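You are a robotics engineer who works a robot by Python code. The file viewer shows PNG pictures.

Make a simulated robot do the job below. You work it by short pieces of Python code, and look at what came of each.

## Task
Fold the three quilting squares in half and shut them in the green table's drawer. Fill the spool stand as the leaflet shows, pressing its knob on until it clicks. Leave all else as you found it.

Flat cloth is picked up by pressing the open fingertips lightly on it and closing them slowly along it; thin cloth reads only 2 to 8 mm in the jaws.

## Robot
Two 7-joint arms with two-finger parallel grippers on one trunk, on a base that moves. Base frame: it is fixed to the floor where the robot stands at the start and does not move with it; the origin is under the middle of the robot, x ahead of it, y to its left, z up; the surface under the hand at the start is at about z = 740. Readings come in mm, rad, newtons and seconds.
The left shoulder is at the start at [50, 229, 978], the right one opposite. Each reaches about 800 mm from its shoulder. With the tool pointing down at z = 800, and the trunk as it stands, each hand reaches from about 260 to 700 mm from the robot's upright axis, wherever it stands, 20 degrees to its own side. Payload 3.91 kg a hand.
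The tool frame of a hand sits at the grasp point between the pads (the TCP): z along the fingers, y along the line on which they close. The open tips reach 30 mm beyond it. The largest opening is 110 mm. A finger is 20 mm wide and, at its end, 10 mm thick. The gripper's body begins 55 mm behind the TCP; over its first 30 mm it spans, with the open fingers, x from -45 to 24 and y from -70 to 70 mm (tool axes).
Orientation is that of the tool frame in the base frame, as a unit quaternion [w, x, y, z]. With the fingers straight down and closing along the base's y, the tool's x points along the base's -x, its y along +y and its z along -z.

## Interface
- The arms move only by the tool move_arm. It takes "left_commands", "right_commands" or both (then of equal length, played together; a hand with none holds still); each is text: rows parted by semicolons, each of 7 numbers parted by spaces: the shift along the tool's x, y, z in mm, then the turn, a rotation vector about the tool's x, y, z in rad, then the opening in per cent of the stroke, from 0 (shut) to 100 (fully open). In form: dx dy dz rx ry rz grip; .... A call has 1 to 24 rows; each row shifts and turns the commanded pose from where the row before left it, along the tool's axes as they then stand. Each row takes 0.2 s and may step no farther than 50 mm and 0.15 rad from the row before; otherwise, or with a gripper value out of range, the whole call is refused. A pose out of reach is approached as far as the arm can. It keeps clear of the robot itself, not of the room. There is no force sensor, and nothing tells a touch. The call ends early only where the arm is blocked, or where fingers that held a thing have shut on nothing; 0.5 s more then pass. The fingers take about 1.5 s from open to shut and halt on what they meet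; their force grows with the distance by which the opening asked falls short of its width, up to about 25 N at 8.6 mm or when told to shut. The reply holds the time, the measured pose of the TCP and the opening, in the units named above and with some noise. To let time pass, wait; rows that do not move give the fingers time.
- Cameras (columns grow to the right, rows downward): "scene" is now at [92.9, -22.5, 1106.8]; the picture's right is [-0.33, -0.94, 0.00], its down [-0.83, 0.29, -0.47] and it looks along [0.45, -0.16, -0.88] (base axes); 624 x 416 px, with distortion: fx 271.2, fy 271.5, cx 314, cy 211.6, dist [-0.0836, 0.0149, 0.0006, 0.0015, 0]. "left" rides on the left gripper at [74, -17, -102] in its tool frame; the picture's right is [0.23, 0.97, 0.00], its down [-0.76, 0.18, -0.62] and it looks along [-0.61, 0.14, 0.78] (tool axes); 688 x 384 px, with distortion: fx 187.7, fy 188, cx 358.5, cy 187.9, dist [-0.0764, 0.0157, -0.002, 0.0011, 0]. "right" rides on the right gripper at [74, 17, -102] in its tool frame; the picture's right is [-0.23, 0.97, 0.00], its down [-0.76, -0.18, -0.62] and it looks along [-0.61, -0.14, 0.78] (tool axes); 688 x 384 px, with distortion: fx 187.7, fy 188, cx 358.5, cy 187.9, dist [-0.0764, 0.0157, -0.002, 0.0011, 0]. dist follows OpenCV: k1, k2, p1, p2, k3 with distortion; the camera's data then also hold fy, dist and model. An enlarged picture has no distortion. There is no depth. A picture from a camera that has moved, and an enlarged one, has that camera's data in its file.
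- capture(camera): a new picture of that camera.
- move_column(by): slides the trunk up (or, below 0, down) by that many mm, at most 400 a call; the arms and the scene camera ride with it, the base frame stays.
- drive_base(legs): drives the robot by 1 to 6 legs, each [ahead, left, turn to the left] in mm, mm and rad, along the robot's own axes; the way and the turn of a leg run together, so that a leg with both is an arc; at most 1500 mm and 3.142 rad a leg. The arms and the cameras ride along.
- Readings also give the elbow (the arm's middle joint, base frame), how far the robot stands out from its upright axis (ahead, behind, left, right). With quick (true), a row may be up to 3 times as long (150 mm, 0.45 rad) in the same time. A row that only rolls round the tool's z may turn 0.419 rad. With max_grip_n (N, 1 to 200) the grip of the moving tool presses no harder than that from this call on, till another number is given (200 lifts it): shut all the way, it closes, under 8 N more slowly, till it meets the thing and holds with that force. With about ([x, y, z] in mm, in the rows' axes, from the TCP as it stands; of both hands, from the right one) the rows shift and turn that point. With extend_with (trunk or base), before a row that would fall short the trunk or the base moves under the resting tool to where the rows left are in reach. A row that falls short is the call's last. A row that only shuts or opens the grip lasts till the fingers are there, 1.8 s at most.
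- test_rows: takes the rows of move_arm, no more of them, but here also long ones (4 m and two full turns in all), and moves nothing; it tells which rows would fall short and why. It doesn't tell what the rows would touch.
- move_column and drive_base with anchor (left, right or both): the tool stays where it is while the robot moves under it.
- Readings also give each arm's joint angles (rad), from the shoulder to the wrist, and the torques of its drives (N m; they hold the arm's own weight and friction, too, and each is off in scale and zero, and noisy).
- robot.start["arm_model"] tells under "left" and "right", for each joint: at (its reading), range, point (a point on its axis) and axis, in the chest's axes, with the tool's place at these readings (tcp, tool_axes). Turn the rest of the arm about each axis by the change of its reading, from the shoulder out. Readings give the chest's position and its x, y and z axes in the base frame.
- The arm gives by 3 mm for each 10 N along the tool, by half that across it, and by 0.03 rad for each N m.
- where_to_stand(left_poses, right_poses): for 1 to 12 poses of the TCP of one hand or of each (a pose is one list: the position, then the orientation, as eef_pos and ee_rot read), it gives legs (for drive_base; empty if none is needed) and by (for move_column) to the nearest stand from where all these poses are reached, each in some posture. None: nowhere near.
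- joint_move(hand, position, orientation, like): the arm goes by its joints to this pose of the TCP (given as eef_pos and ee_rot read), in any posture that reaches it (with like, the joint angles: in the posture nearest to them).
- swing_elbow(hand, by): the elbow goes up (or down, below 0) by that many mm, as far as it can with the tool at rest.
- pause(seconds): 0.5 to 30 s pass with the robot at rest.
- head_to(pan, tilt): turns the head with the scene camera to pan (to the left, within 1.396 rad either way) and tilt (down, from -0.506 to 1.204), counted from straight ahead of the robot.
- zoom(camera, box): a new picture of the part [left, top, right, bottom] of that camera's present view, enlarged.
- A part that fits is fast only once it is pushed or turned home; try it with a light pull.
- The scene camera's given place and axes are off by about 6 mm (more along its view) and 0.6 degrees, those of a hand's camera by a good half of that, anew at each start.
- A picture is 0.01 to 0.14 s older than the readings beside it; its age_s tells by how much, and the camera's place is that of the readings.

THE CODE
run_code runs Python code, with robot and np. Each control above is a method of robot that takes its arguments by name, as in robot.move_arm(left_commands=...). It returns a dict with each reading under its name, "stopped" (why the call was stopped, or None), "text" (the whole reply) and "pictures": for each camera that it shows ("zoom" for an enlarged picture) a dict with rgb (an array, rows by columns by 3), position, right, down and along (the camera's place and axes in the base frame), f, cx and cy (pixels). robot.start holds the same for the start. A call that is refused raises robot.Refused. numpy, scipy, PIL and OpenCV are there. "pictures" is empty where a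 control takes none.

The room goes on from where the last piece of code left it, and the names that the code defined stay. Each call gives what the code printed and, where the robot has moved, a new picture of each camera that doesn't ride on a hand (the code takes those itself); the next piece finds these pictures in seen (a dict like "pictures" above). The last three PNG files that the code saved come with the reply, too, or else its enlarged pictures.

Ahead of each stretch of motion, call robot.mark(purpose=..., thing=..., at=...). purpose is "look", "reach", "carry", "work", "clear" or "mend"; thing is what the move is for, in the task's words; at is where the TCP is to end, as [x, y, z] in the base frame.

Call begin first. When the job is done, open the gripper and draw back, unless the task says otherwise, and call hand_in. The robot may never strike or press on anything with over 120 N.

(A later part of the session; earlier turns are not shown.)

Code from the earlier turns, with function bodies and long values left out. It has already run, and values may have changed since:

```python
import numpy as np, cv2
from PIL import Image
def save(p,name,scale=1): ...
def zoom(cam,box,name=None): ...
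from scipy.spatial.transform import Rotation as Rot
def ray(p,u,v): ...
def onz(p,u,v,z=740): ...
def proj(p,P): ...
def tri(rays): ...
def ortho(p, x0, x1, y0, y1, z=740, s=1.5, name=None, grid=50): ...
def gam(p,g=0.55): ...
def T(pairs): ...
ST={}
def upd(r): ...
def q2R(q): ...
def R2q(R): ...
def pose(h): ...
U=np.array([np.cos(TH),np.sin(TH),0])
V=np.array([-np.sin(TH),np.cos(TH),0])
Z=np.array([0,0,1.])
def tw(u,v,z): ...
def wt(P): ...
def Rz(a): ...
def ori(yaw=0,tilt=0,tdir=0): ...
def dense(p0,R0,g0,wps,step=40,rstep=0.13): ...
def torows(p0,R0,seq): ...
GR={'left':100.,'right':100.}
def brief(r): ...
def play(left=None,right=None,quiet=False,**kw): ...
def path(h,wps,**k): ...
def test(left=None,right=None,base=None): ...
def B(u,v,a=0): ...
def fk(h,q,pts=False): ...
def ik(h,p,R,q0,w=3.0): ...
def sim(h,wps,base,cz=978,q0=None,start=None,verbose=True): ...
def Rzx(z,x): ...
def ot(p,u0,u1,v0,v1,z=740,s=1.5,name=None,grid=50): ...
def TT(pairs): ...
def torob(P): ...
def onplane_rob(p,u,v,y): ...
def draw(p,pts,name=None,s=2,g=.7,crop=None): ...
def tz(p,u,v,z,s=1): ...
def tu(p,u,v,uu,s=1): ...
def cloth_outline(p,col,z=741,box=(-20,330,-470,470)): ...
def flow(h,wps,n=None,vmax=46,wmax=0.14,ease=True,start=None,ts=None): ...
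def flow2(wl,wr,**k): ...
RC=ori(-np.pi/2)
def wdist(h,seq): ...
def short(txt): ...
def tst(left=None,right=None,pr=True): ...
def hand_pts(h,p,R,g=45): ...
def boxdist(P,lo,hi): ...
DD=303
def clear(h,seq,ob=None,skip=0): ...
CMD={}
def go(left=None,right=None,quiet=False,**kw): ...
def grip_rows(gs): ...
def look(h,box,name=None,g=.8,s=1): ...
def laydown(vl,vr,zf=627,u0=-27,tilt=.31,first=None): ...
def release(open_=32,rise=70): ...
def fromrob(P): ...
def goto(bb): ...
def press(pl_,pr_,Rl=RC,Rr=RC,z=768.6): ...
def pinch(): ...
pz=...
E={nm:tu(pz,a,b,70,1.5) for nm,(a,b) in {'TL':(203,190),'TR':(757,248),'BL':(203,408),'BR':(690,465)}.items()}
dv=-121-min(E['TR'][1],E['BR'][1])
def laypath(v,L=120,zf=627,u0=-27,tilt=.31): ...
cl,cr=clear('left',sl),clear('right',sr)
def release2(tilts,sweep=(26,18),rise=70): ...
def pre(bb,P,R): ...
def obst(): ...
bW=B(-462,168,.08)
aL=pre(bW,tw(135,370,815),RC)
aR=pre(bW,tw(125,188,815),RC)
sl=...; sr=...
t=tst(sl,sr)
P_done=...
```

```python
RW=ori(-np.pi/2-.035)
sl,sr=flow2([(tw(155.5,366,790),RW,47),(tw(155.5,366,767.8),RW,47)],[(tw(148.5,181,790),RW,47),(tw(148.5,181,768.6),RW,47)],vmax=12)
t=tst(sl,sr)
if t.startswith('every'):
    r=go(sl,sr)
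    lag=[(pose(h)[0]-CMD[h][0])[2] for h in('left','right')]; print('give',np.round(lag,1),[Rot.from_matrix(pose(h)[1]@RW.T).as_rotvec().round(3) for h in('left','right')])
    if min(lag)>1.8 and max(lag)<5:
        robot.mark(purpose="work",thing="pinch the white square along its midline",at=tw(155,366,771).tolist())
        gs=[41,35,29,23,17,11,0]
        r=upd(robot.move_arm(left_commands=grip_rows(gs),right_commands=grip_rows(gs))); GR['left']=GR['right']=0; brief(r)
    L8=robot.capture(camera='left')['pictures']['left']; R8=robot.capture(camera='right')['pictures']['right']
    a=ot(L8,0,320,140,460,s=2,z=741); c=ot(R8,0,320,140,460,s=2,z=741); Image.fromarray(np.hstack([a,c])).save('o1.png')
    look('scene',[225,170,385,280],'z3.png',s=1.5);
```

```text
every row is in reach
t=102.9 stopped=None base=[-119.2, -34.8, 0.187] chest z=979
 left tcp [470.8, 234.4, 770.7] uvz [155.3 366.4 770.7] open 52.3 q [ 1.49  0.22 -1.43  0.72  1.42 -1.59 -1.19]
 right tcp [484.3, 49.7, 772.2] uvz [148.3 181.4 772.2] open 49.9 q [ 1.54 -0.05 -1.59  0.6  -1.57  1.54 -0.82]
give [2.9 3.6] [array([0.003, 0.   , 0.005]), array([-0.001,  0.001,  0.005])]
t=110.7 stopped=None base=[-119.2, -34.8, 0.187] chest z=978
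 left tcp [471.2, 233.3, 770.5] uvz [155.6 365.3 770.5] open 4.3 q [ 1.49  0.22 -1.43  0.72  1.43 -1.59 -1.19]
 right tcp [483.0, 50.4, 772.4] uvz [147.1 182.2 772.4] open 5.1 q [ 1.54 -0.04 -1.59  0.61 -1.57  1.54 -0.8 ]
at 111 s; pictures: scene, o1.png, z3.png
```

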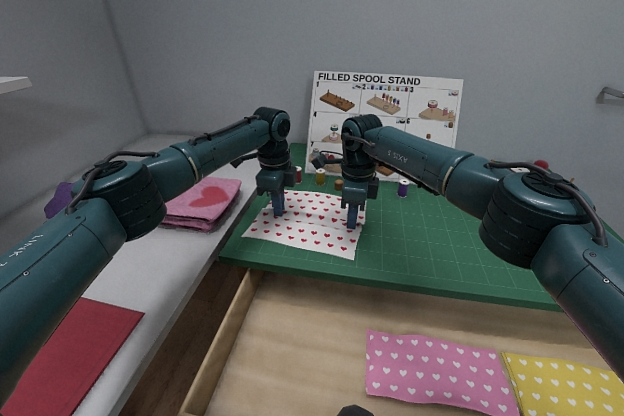

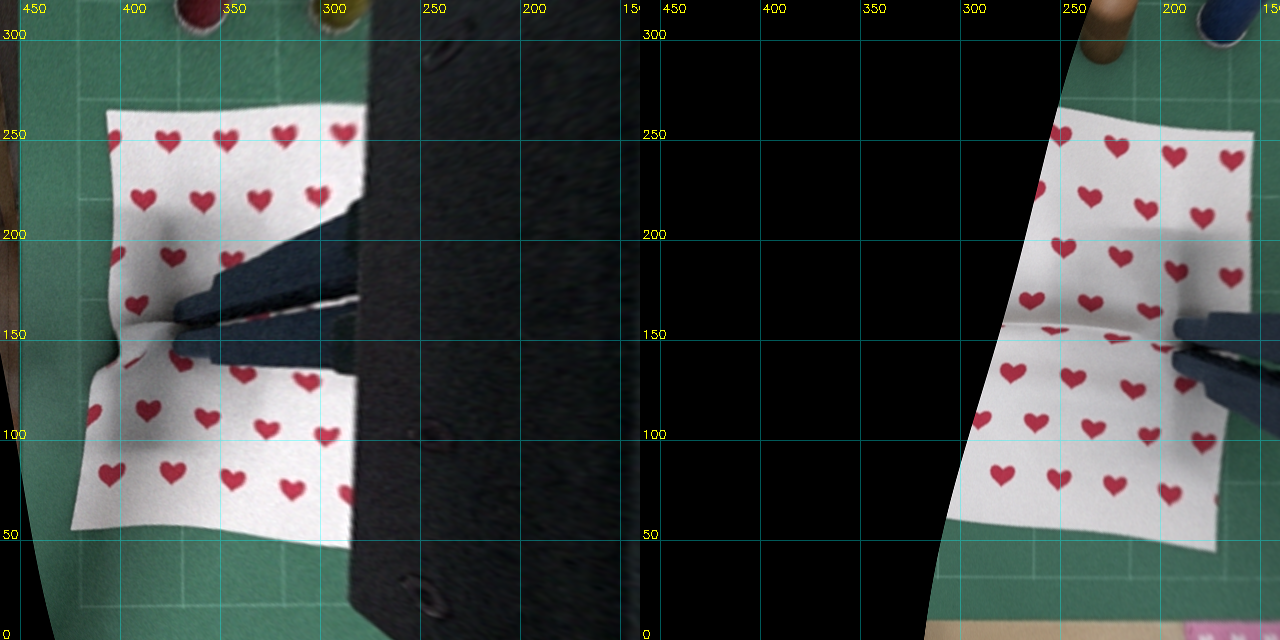

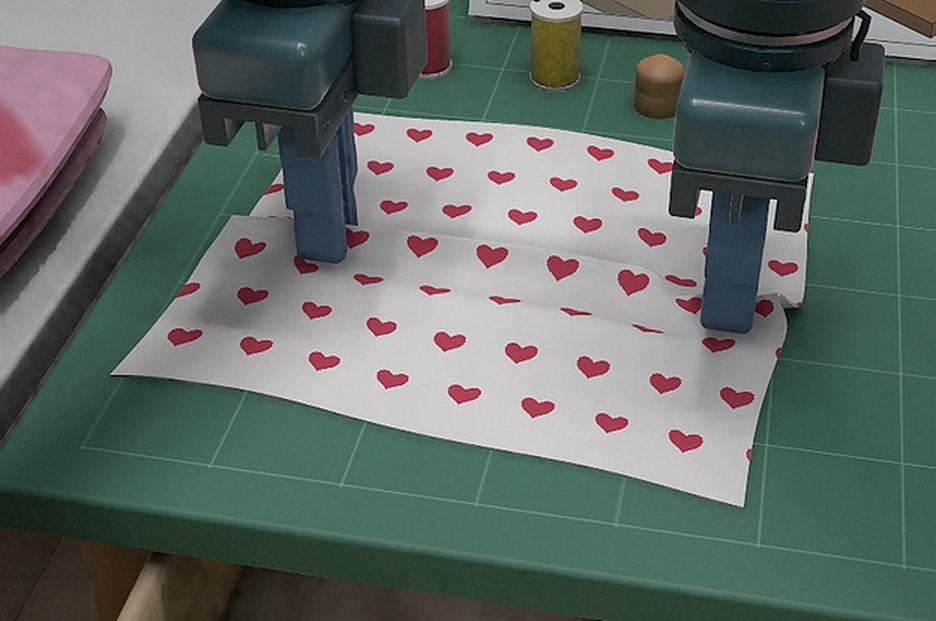

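```python
robot.mark(purpose="work",thing="fold the white square in half",at=tw(70,345,905).tolist())
sl,sr=flow2([(tw(148,365,830),RW,0),(tw(125,360,892),RC,0),(tw(70,345,908),RC,0)],[(tw(141,182,830),RW,0),(tw(121,177,892),RC,0),(tw(70,162,908),RC,0)],vmax=20)
t=tst(sl,sr)
if t.startswith('every'):
    r=go(sl,sr)
    look('left',[200,20,520,240],'z1.png');look('right',[200,20,520,240],'z2.png');pz=look('scene',[205,130,405,280],'z3.png',s=1.5);
```

```text
every row is in reach
t=113.3 stopped=None base=[-119.1, -34.8, 0.187] chest z=979
 left tcp [388.1, 203.5, 905.6] uvz [ 69.7 344.9 905.6] open 2.3 q [ 1.71  0.45 -1.41  1.28  1.62 -1.82 -0.8 ]
 right tcp [408.9, 20.6, 904.2] uvz [ 70.1 160.8 904.2] open 2.7 q [ 1.75  0.23 -1.48  1.2  -1.45  1.75 -0.5 ]
at 114 s; pictures: scene, z1.png, z2.png, z3.png
```

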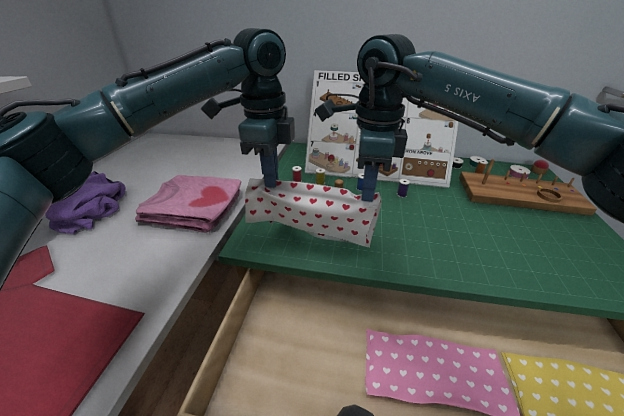

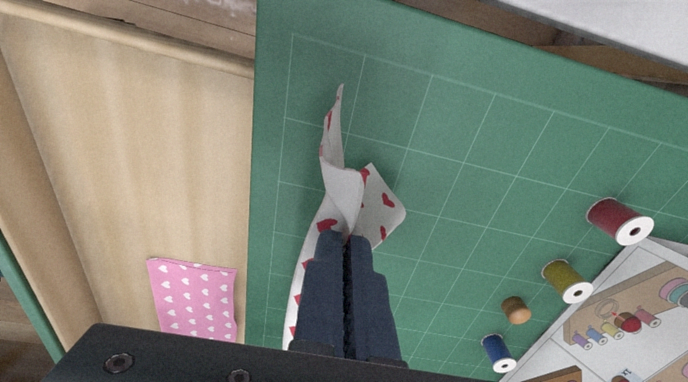

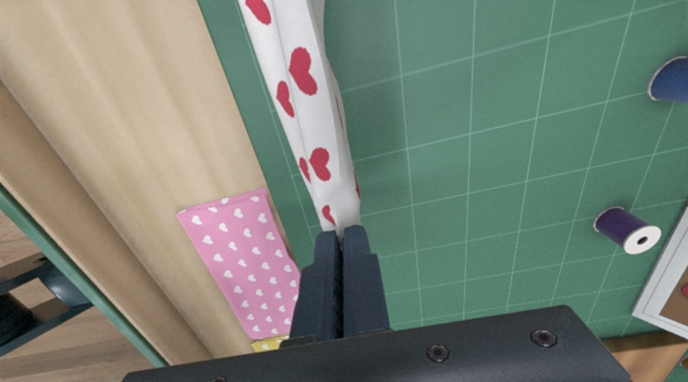

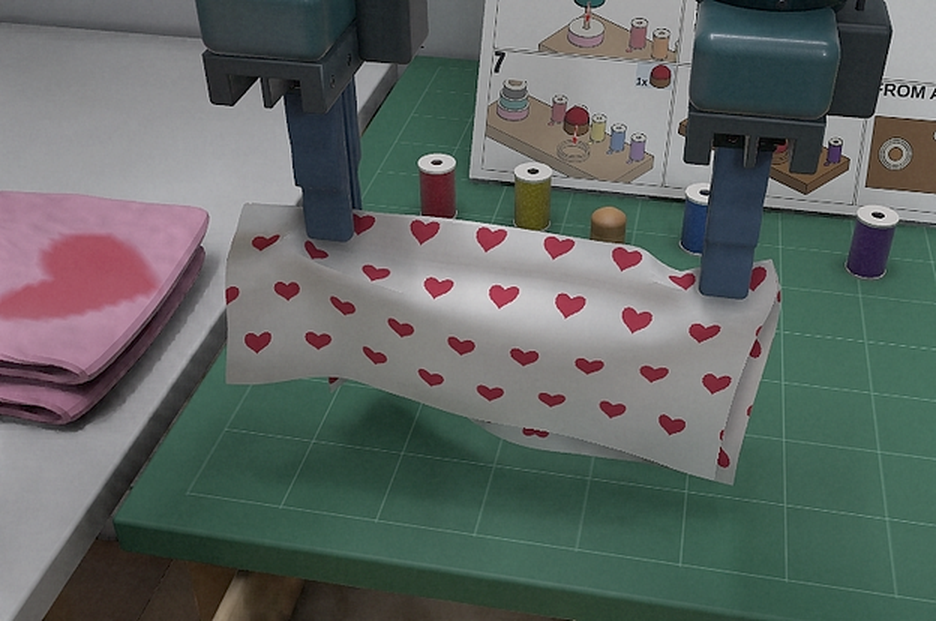

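```python
look('left',[290,50,430,180],'z1.png',s=1.7);look('right',[200,0,440,200],'z2.png',s=1.5);look('scene',[235,165,325,240],'z3.png',s=1.7);
```

```text
at 115 s; pictures: z1.png, z2.png, z3.png
```

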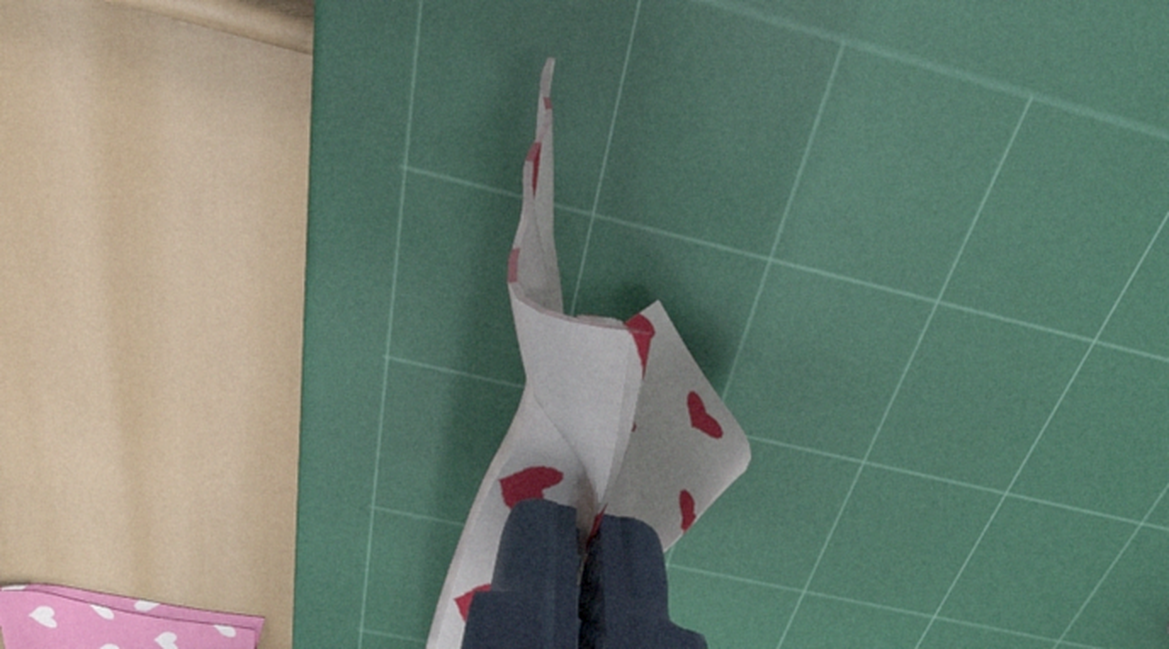

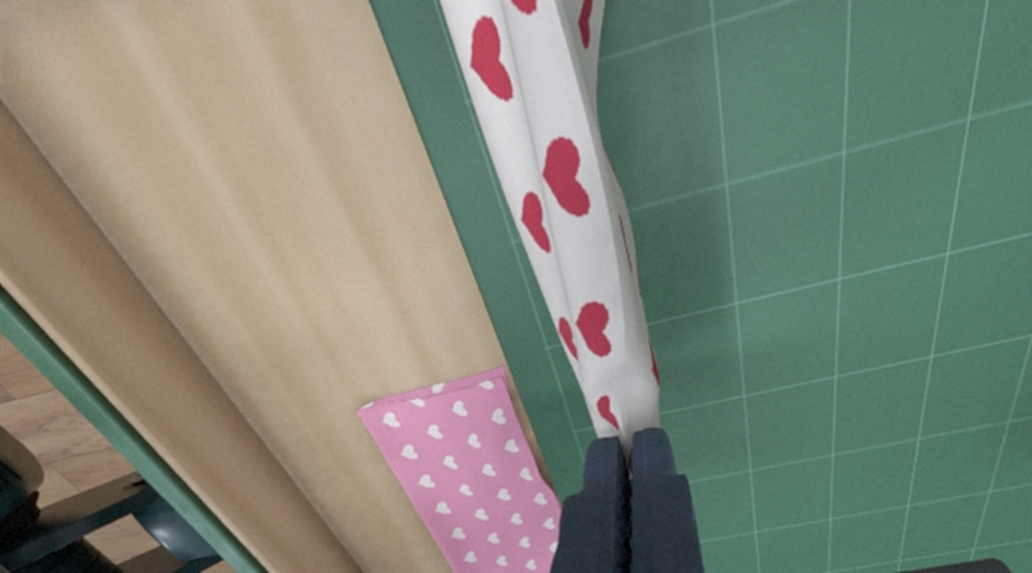

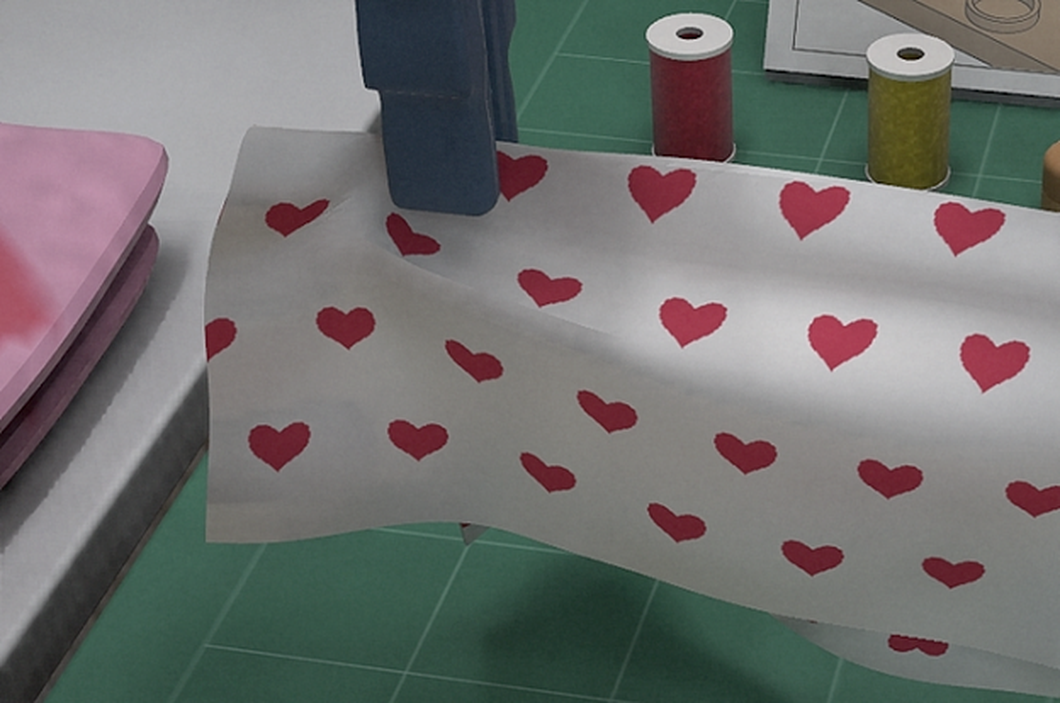

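```python
a=zoom('left',[290,50,430,180]); c=zoom('scene',[235,165,325,240])
print('near corner',TT([(a,550,58,1.7),(c,206,541,1.7)]))
print('far corner',TT([(a,658,300,1.7),(c,467,545,1.7)]))
print('top',TT([(a,636,328,1.7),(c,250,126,1.7)]))
print('near bend',TT([(a,512,285,1.7),(c,222,205,1.7)]))
print('bulge',[tz(a,750,450,z,1.7) for z in(750,770,790,810)])
print([tu(pz,x,y,70,1.5) for x,y in[(735,484),(718,478),(773,261),(600,457)]])
print('pink',[tz(P_done,x,y,629,1.5) for x,y in[(234,424),(297,160),(794,217),(840,521)]])
save(robot.capture(camera='right')['pictures']['right'],'right.png',1.5)
```

```text
near corner (array([ 51.1, 405.6, 787.7]), array([0.3, 0.3]))
far corner (array([ 88.8, 360.2, 763.4]), array([0.5, 0.5]))
top (array([ 68.5, 386.6, 885.4]), array([1.3, 1.3]))
near bend (array([ 51.4, 386.4, 877.4]), array([1.6, 1.6]))
bulge [array([130.5, 321.2, 750. ]), array([124.5, 328.9, 770. ]), array([118.4, 336.5, 790. ]), array([112.4, 344.1, 810. ])]
[array([ 70. , 147.8, 748.1]), array([ 70. , 156.6, 750.7]), array([ 70. , 148.3, 882.1]), array([ 70. , 216.5, 754.1])]
pink [array([-177.4,  131.3,  629. ]), array([-55.6, 135.3, 629. ]), array([ -57.9, -114.1,  629. ]), array([-184. , -118.5,  629. ])]
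at 115 s; pictures: right.png
```

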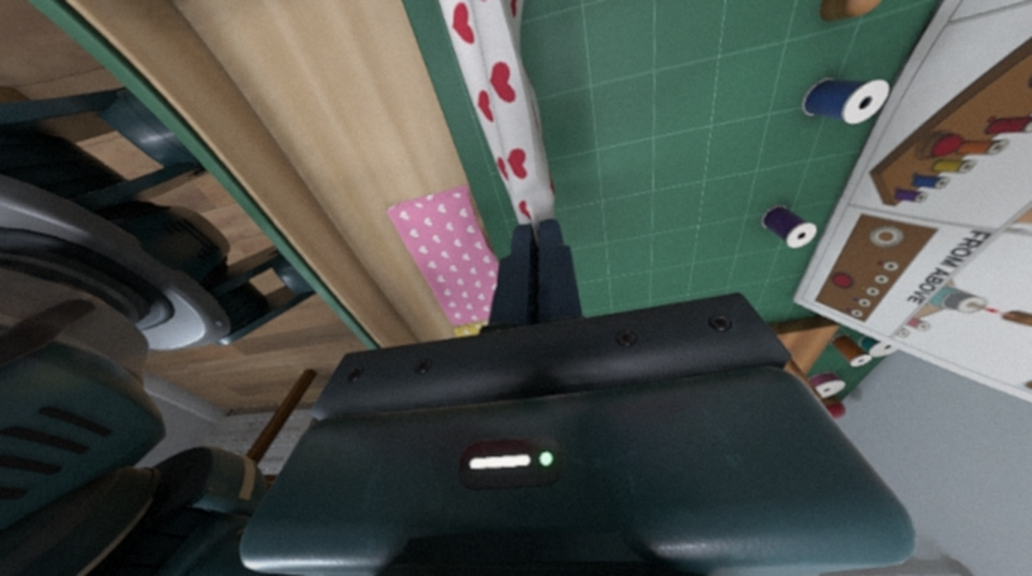

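```python
robot.mark(purpose="carry",thing="folded white square into the drawer",at=tw(-25,335,900).tolist())
def sym(pts):
    return [(tw(u,vl,z),RC,0) for u,vl,vr,z in pts],[(tw(u,vr,z),RC,0) for u,vl,vr,z in pts]
sl,sr=sym([(50,344,158,912),(5,340,152,915),(-40,336,147,910),(-40,336,147,905),(-25,336,147,900)])
t=tst(sl,sr)
if t.startswith('every'):
    r=go(sl,sr)
    a=look('left',[240,30,460,200],'z1.png',s=1.5);look('right',[200,0,480,200],'z2.png');pz=look('scene',[195,150,405,310],'z3.png',s=1.5);
```

```text
every row is in reach
t=116.5 stopped=None base=[-119.1, -34.8, 0.187] chest z=979
 left tcp [295.2, 183.4, 900.0] uvz [-24.8 335.2 900. ] open 2.3 q [ 1.74  0.64 -1.44  1.75  1.75 -1.77 -0.51]
 right tcp [315.8, -2.6, 900.3] uvz [-25.  148.1 900.3] open 2.3 q [ 1.75  0.39 -1.44  1.67 -1.38  1.75 -0.18]
at 117 s; pictures: scene, z1.png, z2.png, z3.png
```

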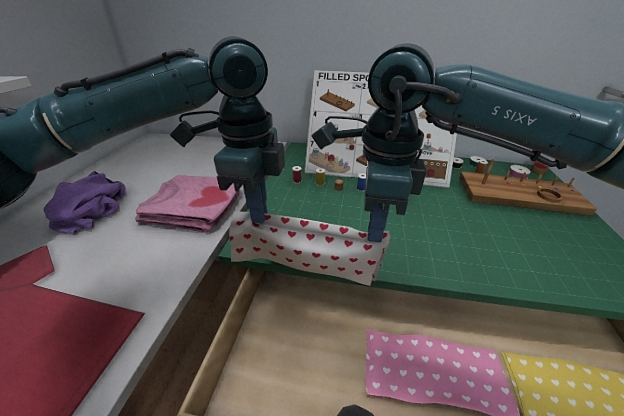

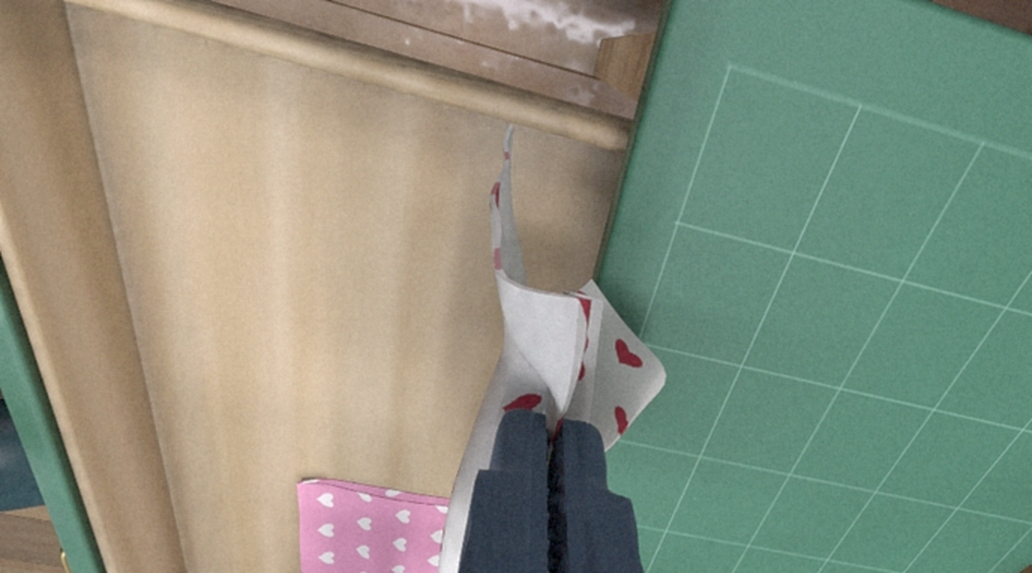

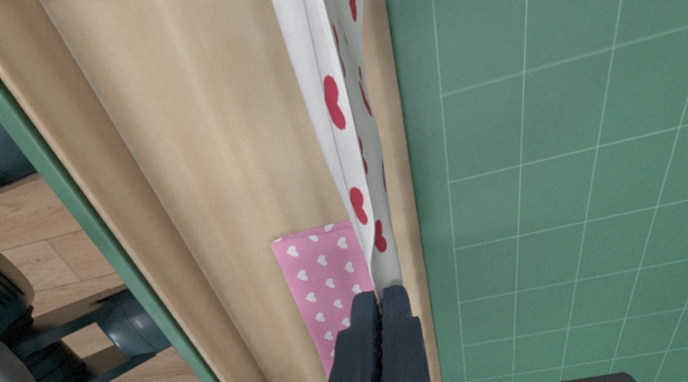

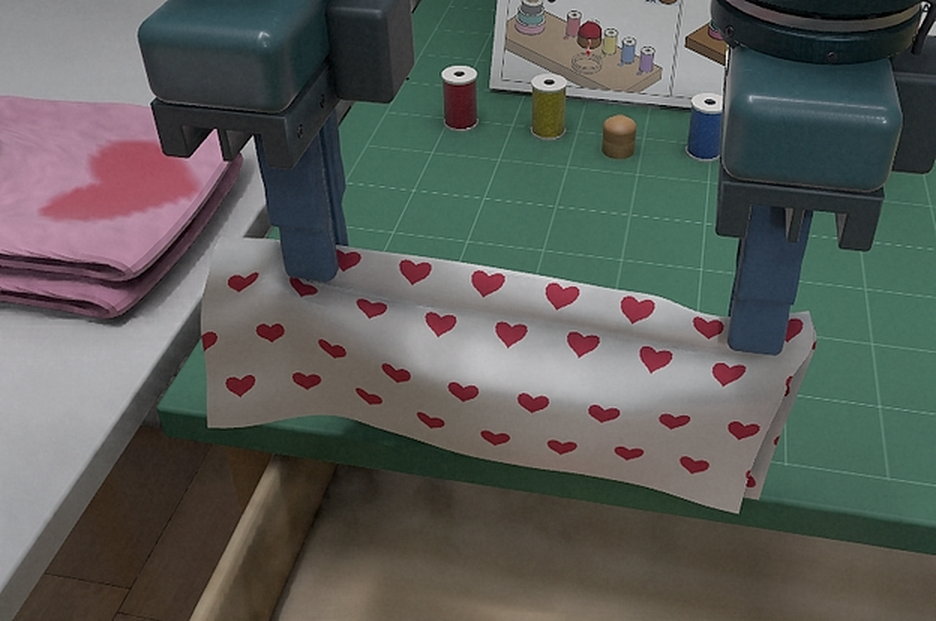

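```python
wl=laypath(321,L=116,u0=-33); wr=laypath(135.5,L=120,u0=-31)
wl[0]=(tw(-45,322,875),RC,0); wr[0]=(tw(-45,136,875),RC,0)
sl,sr=flow2(wl,wr,vmax=18); print(len(sl)); t=tst(sl,sr); cl,cr=clear('left',sl),clear('right',sr); print(cl,cr)
if t.startswith('every') and min(cl['front'],cr['front'])>3:
    robot.mark(purpose="carry",thing="folded white square into the drawer",at=sl[-1][0].tolist())
    r=go(sl,sr)
    look('left',[200,20,600,280],'z1.png');look('right',[200,20,600,280],'z2.png');look('scene',[170,270,400,416],'z3.png',s=1.5);
```

```text
19
every row is in reach
{'front': 8, 'table': 26, 'wallR': 666, 'wallL': 29, 'floor': 5, 'handle': 220, 'white': 38} {'front': 6, 'table': 27, 'wallR': 482, 'wallL': 155, 'floor': 5, 'handle': 52, 'white': 224}
t=123.6 stopped=None base=[-119.2, -34.8, 0.187] chest z=979
 left tcp [147.1, 152.9, 665.4] uvz [-175.4  321.3  665.4] open 2.3 q [ 1.25  0.78 -1.87  2.44  0.71 -1.46  0.13]
 right tcp [166.4, -32.0, 665.0] uvz [-176.7  135.4  665. ] open 2.3 q [ 1.33  0.36 -1.92  2.31 -2.31  1.57  0.55]
at 124 s; pictures: scene, z1.png, z2.png, z3.png
```

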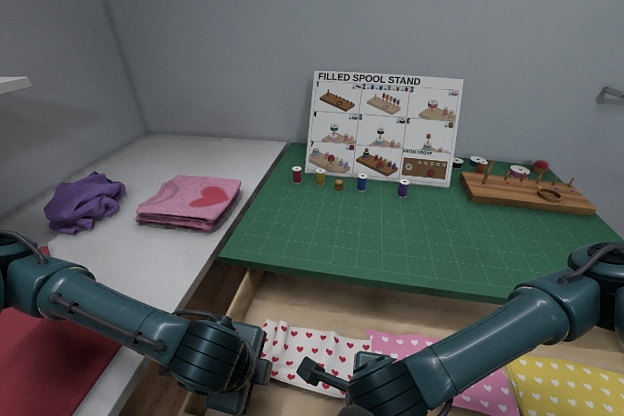

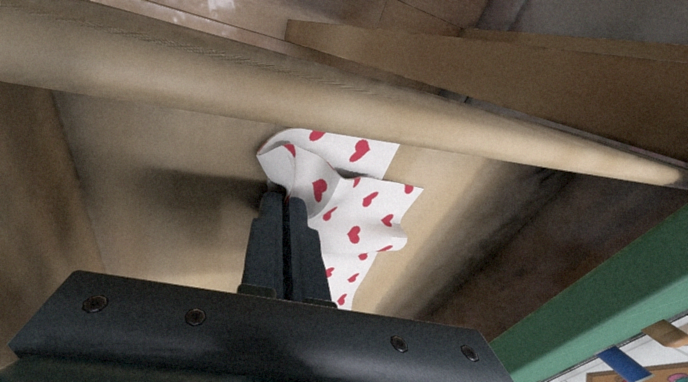

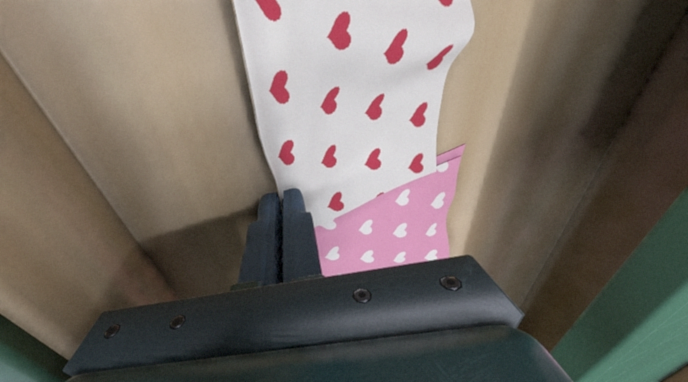

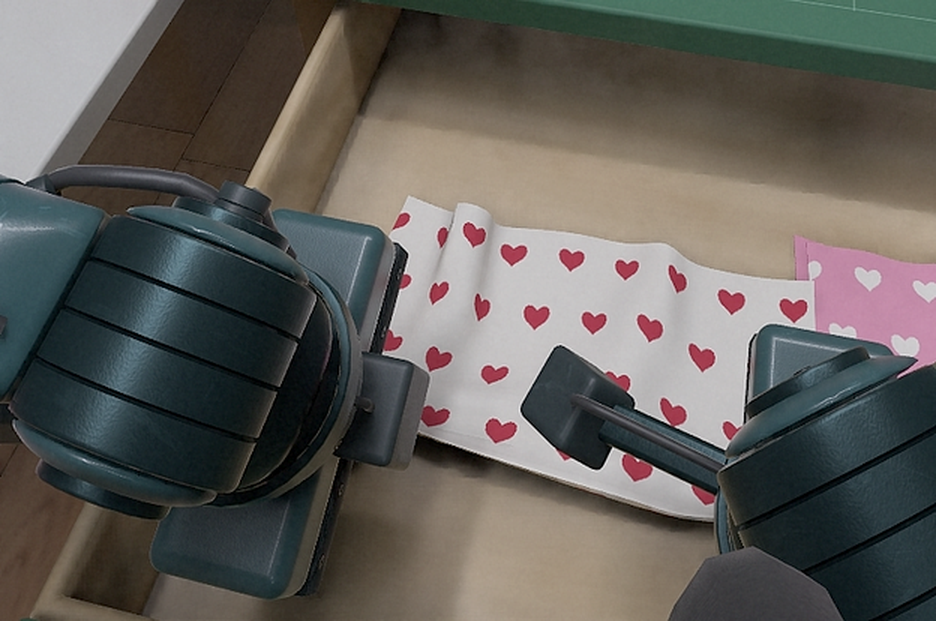

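```python
def relseq(h,t0,sw,rise=70):
    p,R=pose(h); tip=p+R[:,2]*30; s=[]
    for f,dz,g in[(0,1,20),(0,2,22),(.05,3,22),(.3,6,22),(.65,11,22),(.9,18,22),(1,28,25),(1,48,30),(.7,rise,30)]:
        Rr=ori(-np.pi/2,t0+(.12-t0)*min(f if dz<60 else 1,1)); s.append((tip-U*sw*f+Z*dz-Rr[:,2]*30,Rr,g))
    return s
sl=relseq('left',.31,18,60); print(clear('left',sl))
if tst(sl).startswith('every'):
    robot.mark(purpose="clear",thing="folded white square in the drawer",at=sl[-1][0].tolist())
    go(sl)
    look('left',[220,40,520,240],'z1.png',s=1.5);look('right',[200,0,600,260],'z2.png');look('scene',[170,270,400,416],'z3.png',s=1.5);
```

```text
{'front': 8, 'table': 121, 'wallR': 666, 'wallL': 32, 'floor': 4, 'handle': 220, 'white': 38}
every row is in reach
t=126.0 stopped=None base=[-119.2, -34.8, 0.187] chest z=979
 left tcp [139.6, 152.9, 725.9] uvz [-182.8  322.1  725.9] open 33.1 q [ 1.4   0.8  -1.69  2.45  1.19 -1.53  0.04]
 right tcp [166.6, -33.6, 664.3] uvz [-176.7  133.8  664.3] open 2.3 q [ 1.33  0.36 -1.92  2.3  -2.3   1.57  0.55]
at 126 s; pictures: scene, z1.png, z2.png, z3.png
```

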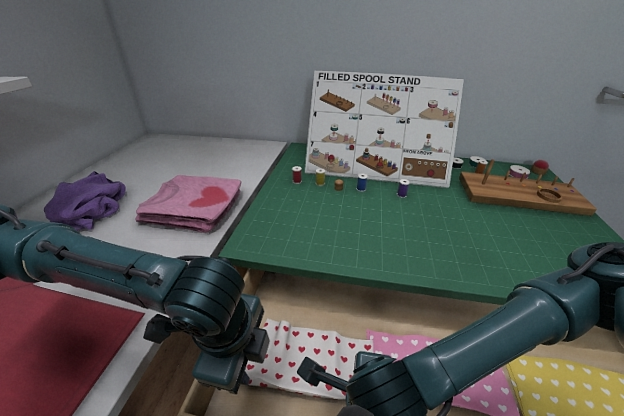

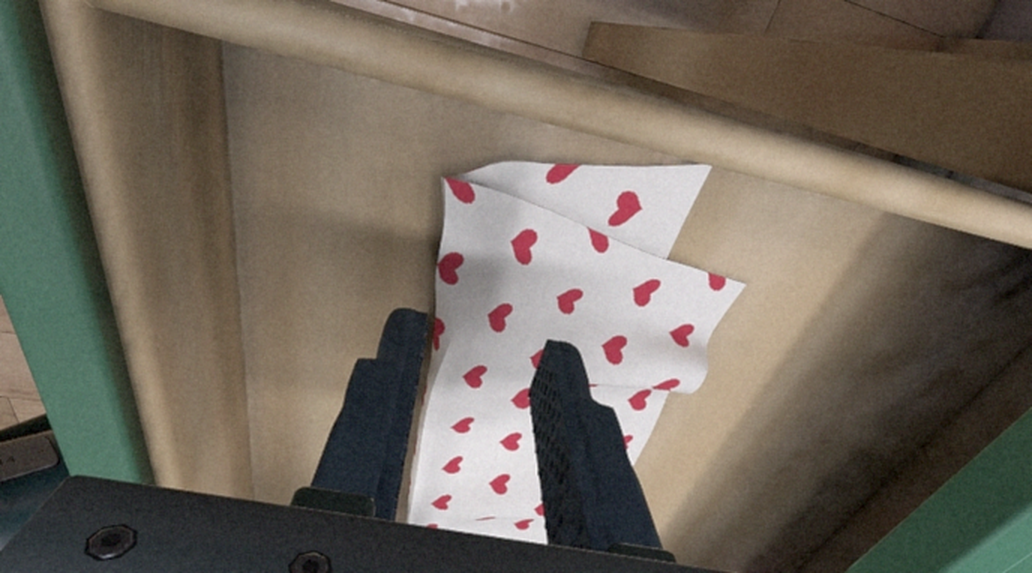

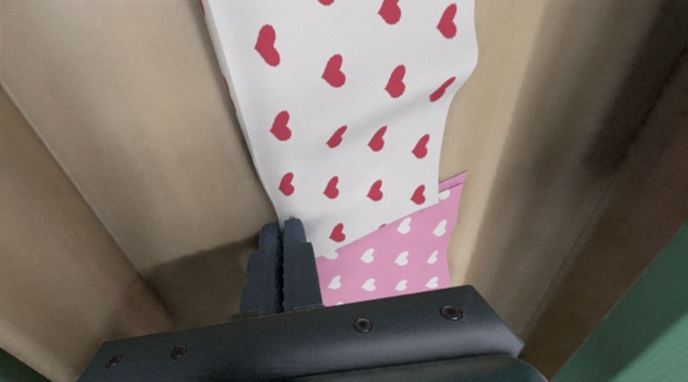

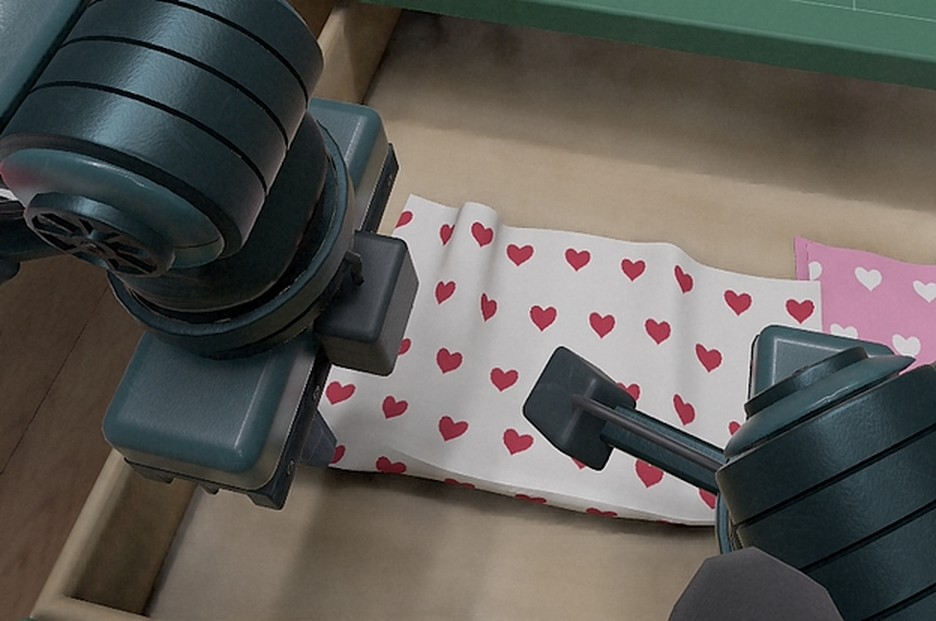

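```python
L9=robot.capture(camera='left')['pictures']['left']; S9=zoom('scene',[200,290,400,416])
ot(L9,-230,0,100,410,z=630,s=3,name='o1.png',grid=25); ot(S9,-230,0,100,410,z=630,s=3,name='o2.png',grid=25);
```

```text
at 126 s; pictures: o1.png, o2.png
```

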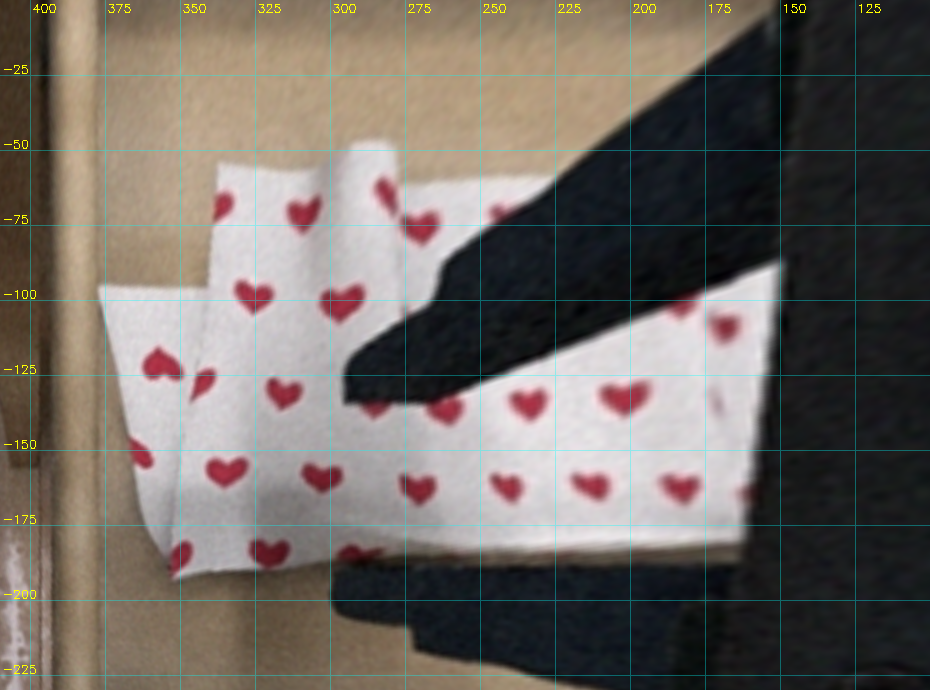

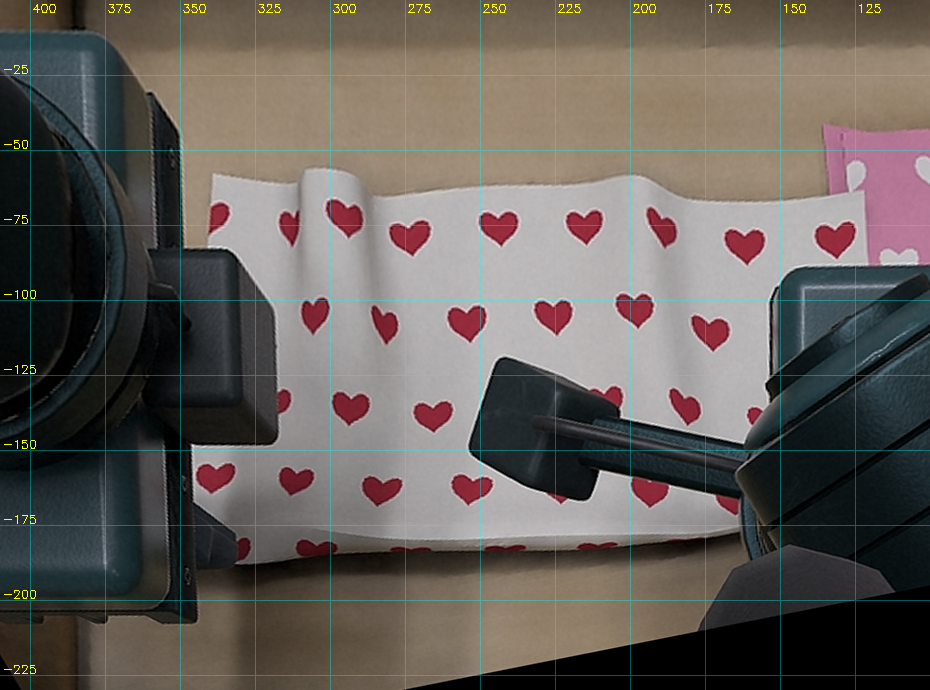

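```python
RS=ori(-np.pi/2,-.13)
def attip(u,v,z,R): return tw(u,v,z)-R[:,2]*30
robot.mark(purpose="mend",thing="smooth the white square's top half into line",at=attip(-160,322,631,RS).tolist())
sl=flow('left',[(attip(-162,322,660,RS),RS,0),(attip(-160,322,632,RS),RS,0)],vmax=14)
chk=sl+[(attip(-203,328,629,RS),RS,0)]
print(clear('left',chk)); t=tst(chk)
if t.startswith('every'):
    go(sl)
    z=632
    for i in range(5):
        lag=(pose('left')[0]-CMD['left'][0])[2]; print(z,round(lag,1),ST['left_joint torques'])
        if lag>1.0: break
        z-=1.5
        p=CMD['left'][0]-Z*1.5
        r=upd(robot.move_arm(left_commands=torows(CMD['left'][0],RS,[(p,RS,0)]))); CMD['left']=(p,RS,0)
    look('left',[220,40,520,240],'z1.png',s=1.5)
```

```text
{'front': 15, 'table': 72, 'wallR': 667, 'wallL': 33, 'floor': 0, 'handle': 231, 'white': 32}
every row is in reach
t=127.7 stopped=None base=[-119.2, -34.8, 0.187] chest z=979
 left tcp [166.6, 156.0, 662.5] uvz [-155.7  322.2  662.5] open 0.0 q [ 1.31  0.74 -1.74  2.13  1.34 -1.42 -0.23]
 right tcp [166.6, -33.7, 664.3] uvz [-176.7  133.7  664.3] open 2.3 q [ 1.33  0.36 -1.92  2.31 -2.3   1.57  0.55]
632 0.8 [10.37, -1.61, 4.88, 1.78, 0.01, 0.38, 0.09]
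630.5 2.2 [9.47, -2.13, 4.42, 1.4, 0.07, 0.51, 0.07]
at 128 s; pictures: scene, z1.png
```

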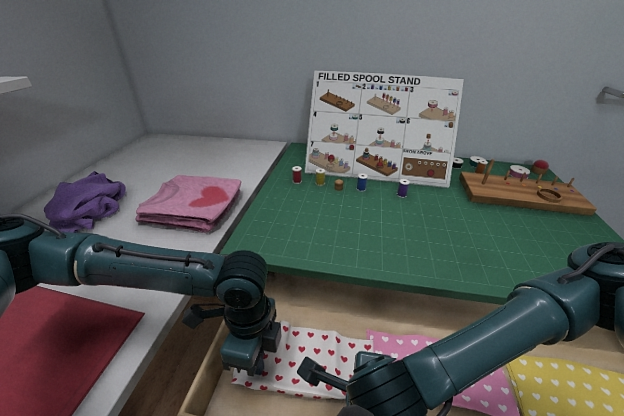

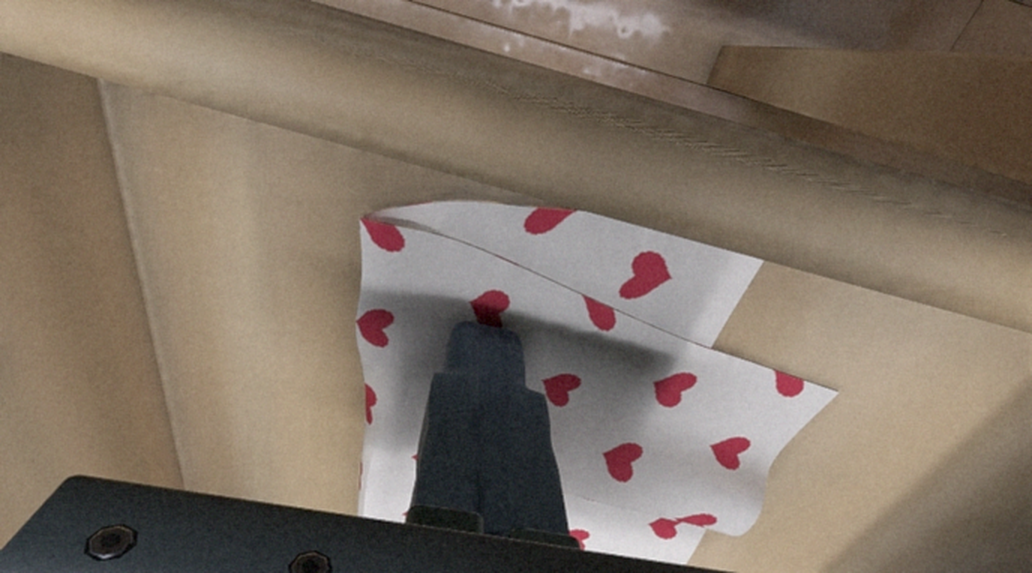

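```python
def cmove(h,targets,quiet=True,**kw):
    """rows from the pose last asked for (in contact)"""
    r=upd(robot.move_arm(**{h+'_commands':torows(CMD[h][0],CMD[h][1],targets)},**kw)); CMD[h]=targets[-1]; GR[h]=targets[-1][2]
    if r['stopped']: print(r['text'])
    if not quiet: brief(r)
    return r
p=CMD['left'][0]
cmove('left',[(p+Z*.6-U*d+V*d*.12,RS,0) for d in(4,9,15,20)])
print((pose('left')[0]-CMD['left'][0]).round(1))
L9=robot.capture(camera='left')['pictures']['left']; S9=zoom('scene',[200,290,400,416])
ot(L9,-230,0,100,410,z=630,s=3,name='o1.png',grid=25); ot(S9,-230,0,100,410,z=630,s=3,name='o2.png',grid=25);
```

```text
[1.5 0.  1.8]
at 129 s; pictures: scene, o1.png, o2.png
```

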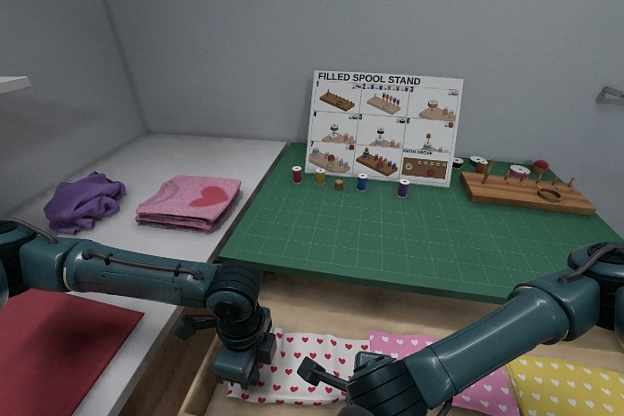

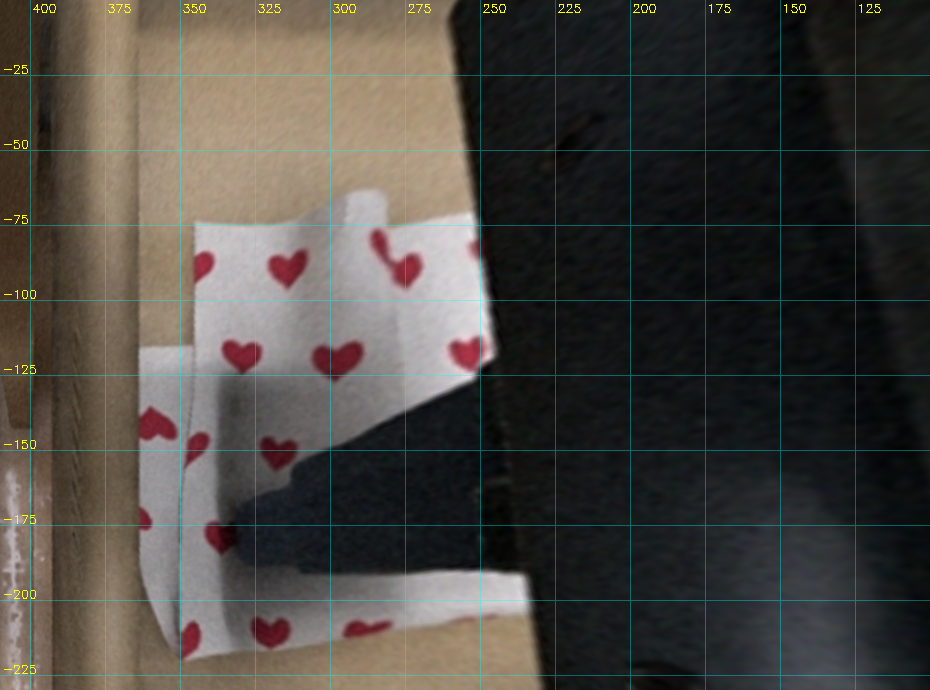

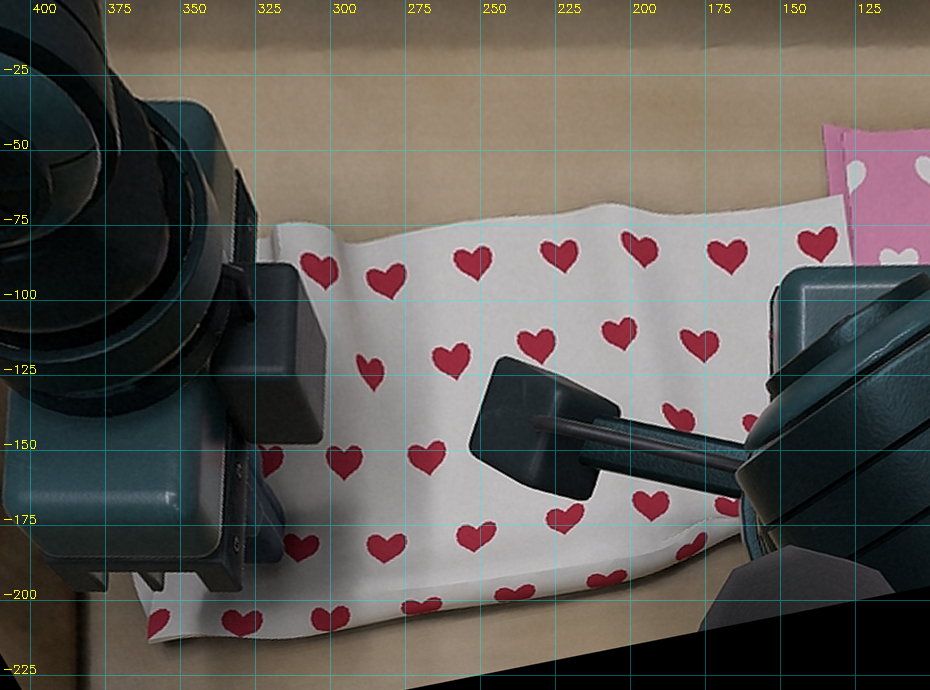

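```python
RS2=ori(-np.pi/2,.18)
pc,_=pose('left'); tip=wt(pc+RS[:,2]*30)
sl=flow('left',[(attip(tip[0]+3,tip[1],655,RS),RS,0),(attip(-110,328,662,RC),ori(-np.pi/2,.08),0),(attip(-73,328,650,RS2),RS2,0),(attip(-72,328,641,RS2),RS2,0)],vmax=20,start=(CMD['left'][0],RS,0))
chk=sl+[(attip(-72,328,631,RS2),RS2,0),(attip(-102,331,631,RS2),RS2,0),(attip(-102,354,631,RS2),RS2,0)]
print(clear('left',chk)); t=tst(chk)
if t.startswith('every'):
    cmove('left',sl,quiet=False)
    L9=robot.capture(camera='left')['pictures']['left']
    ot(L9,-230,0,100,410,z=630,s=3,name='o1.png',grid=25); look('left',[220,40,520,240],'z1.png',s=1.5)
```

```text
{'front': 46, 'table': 15, 'wallR': 671, 'wallL': 8, 'floor': 1, 'handle': 237, 'white': 6}
every row is in reach
t=131.8 stopped=None base=[-119.2, -34.8, 0.187] chest z=978
 left tcp [243.8, 170.1, 671.3] uvz [-77.4 327.7 671.3] open 0.0 q [ 1.35  0.74 -1.74  2.07  1.09 -1.34 -0.23]
 right tcp [166.6, -33.6, 664.3] uvz [-176.7  133.8  664.3] open 2.3 q [ 1.33  0.36 -1.92  2.31 -2.3   1.57  0.55]
at 132 s; pictures: scene, o1.png, z1.png
```

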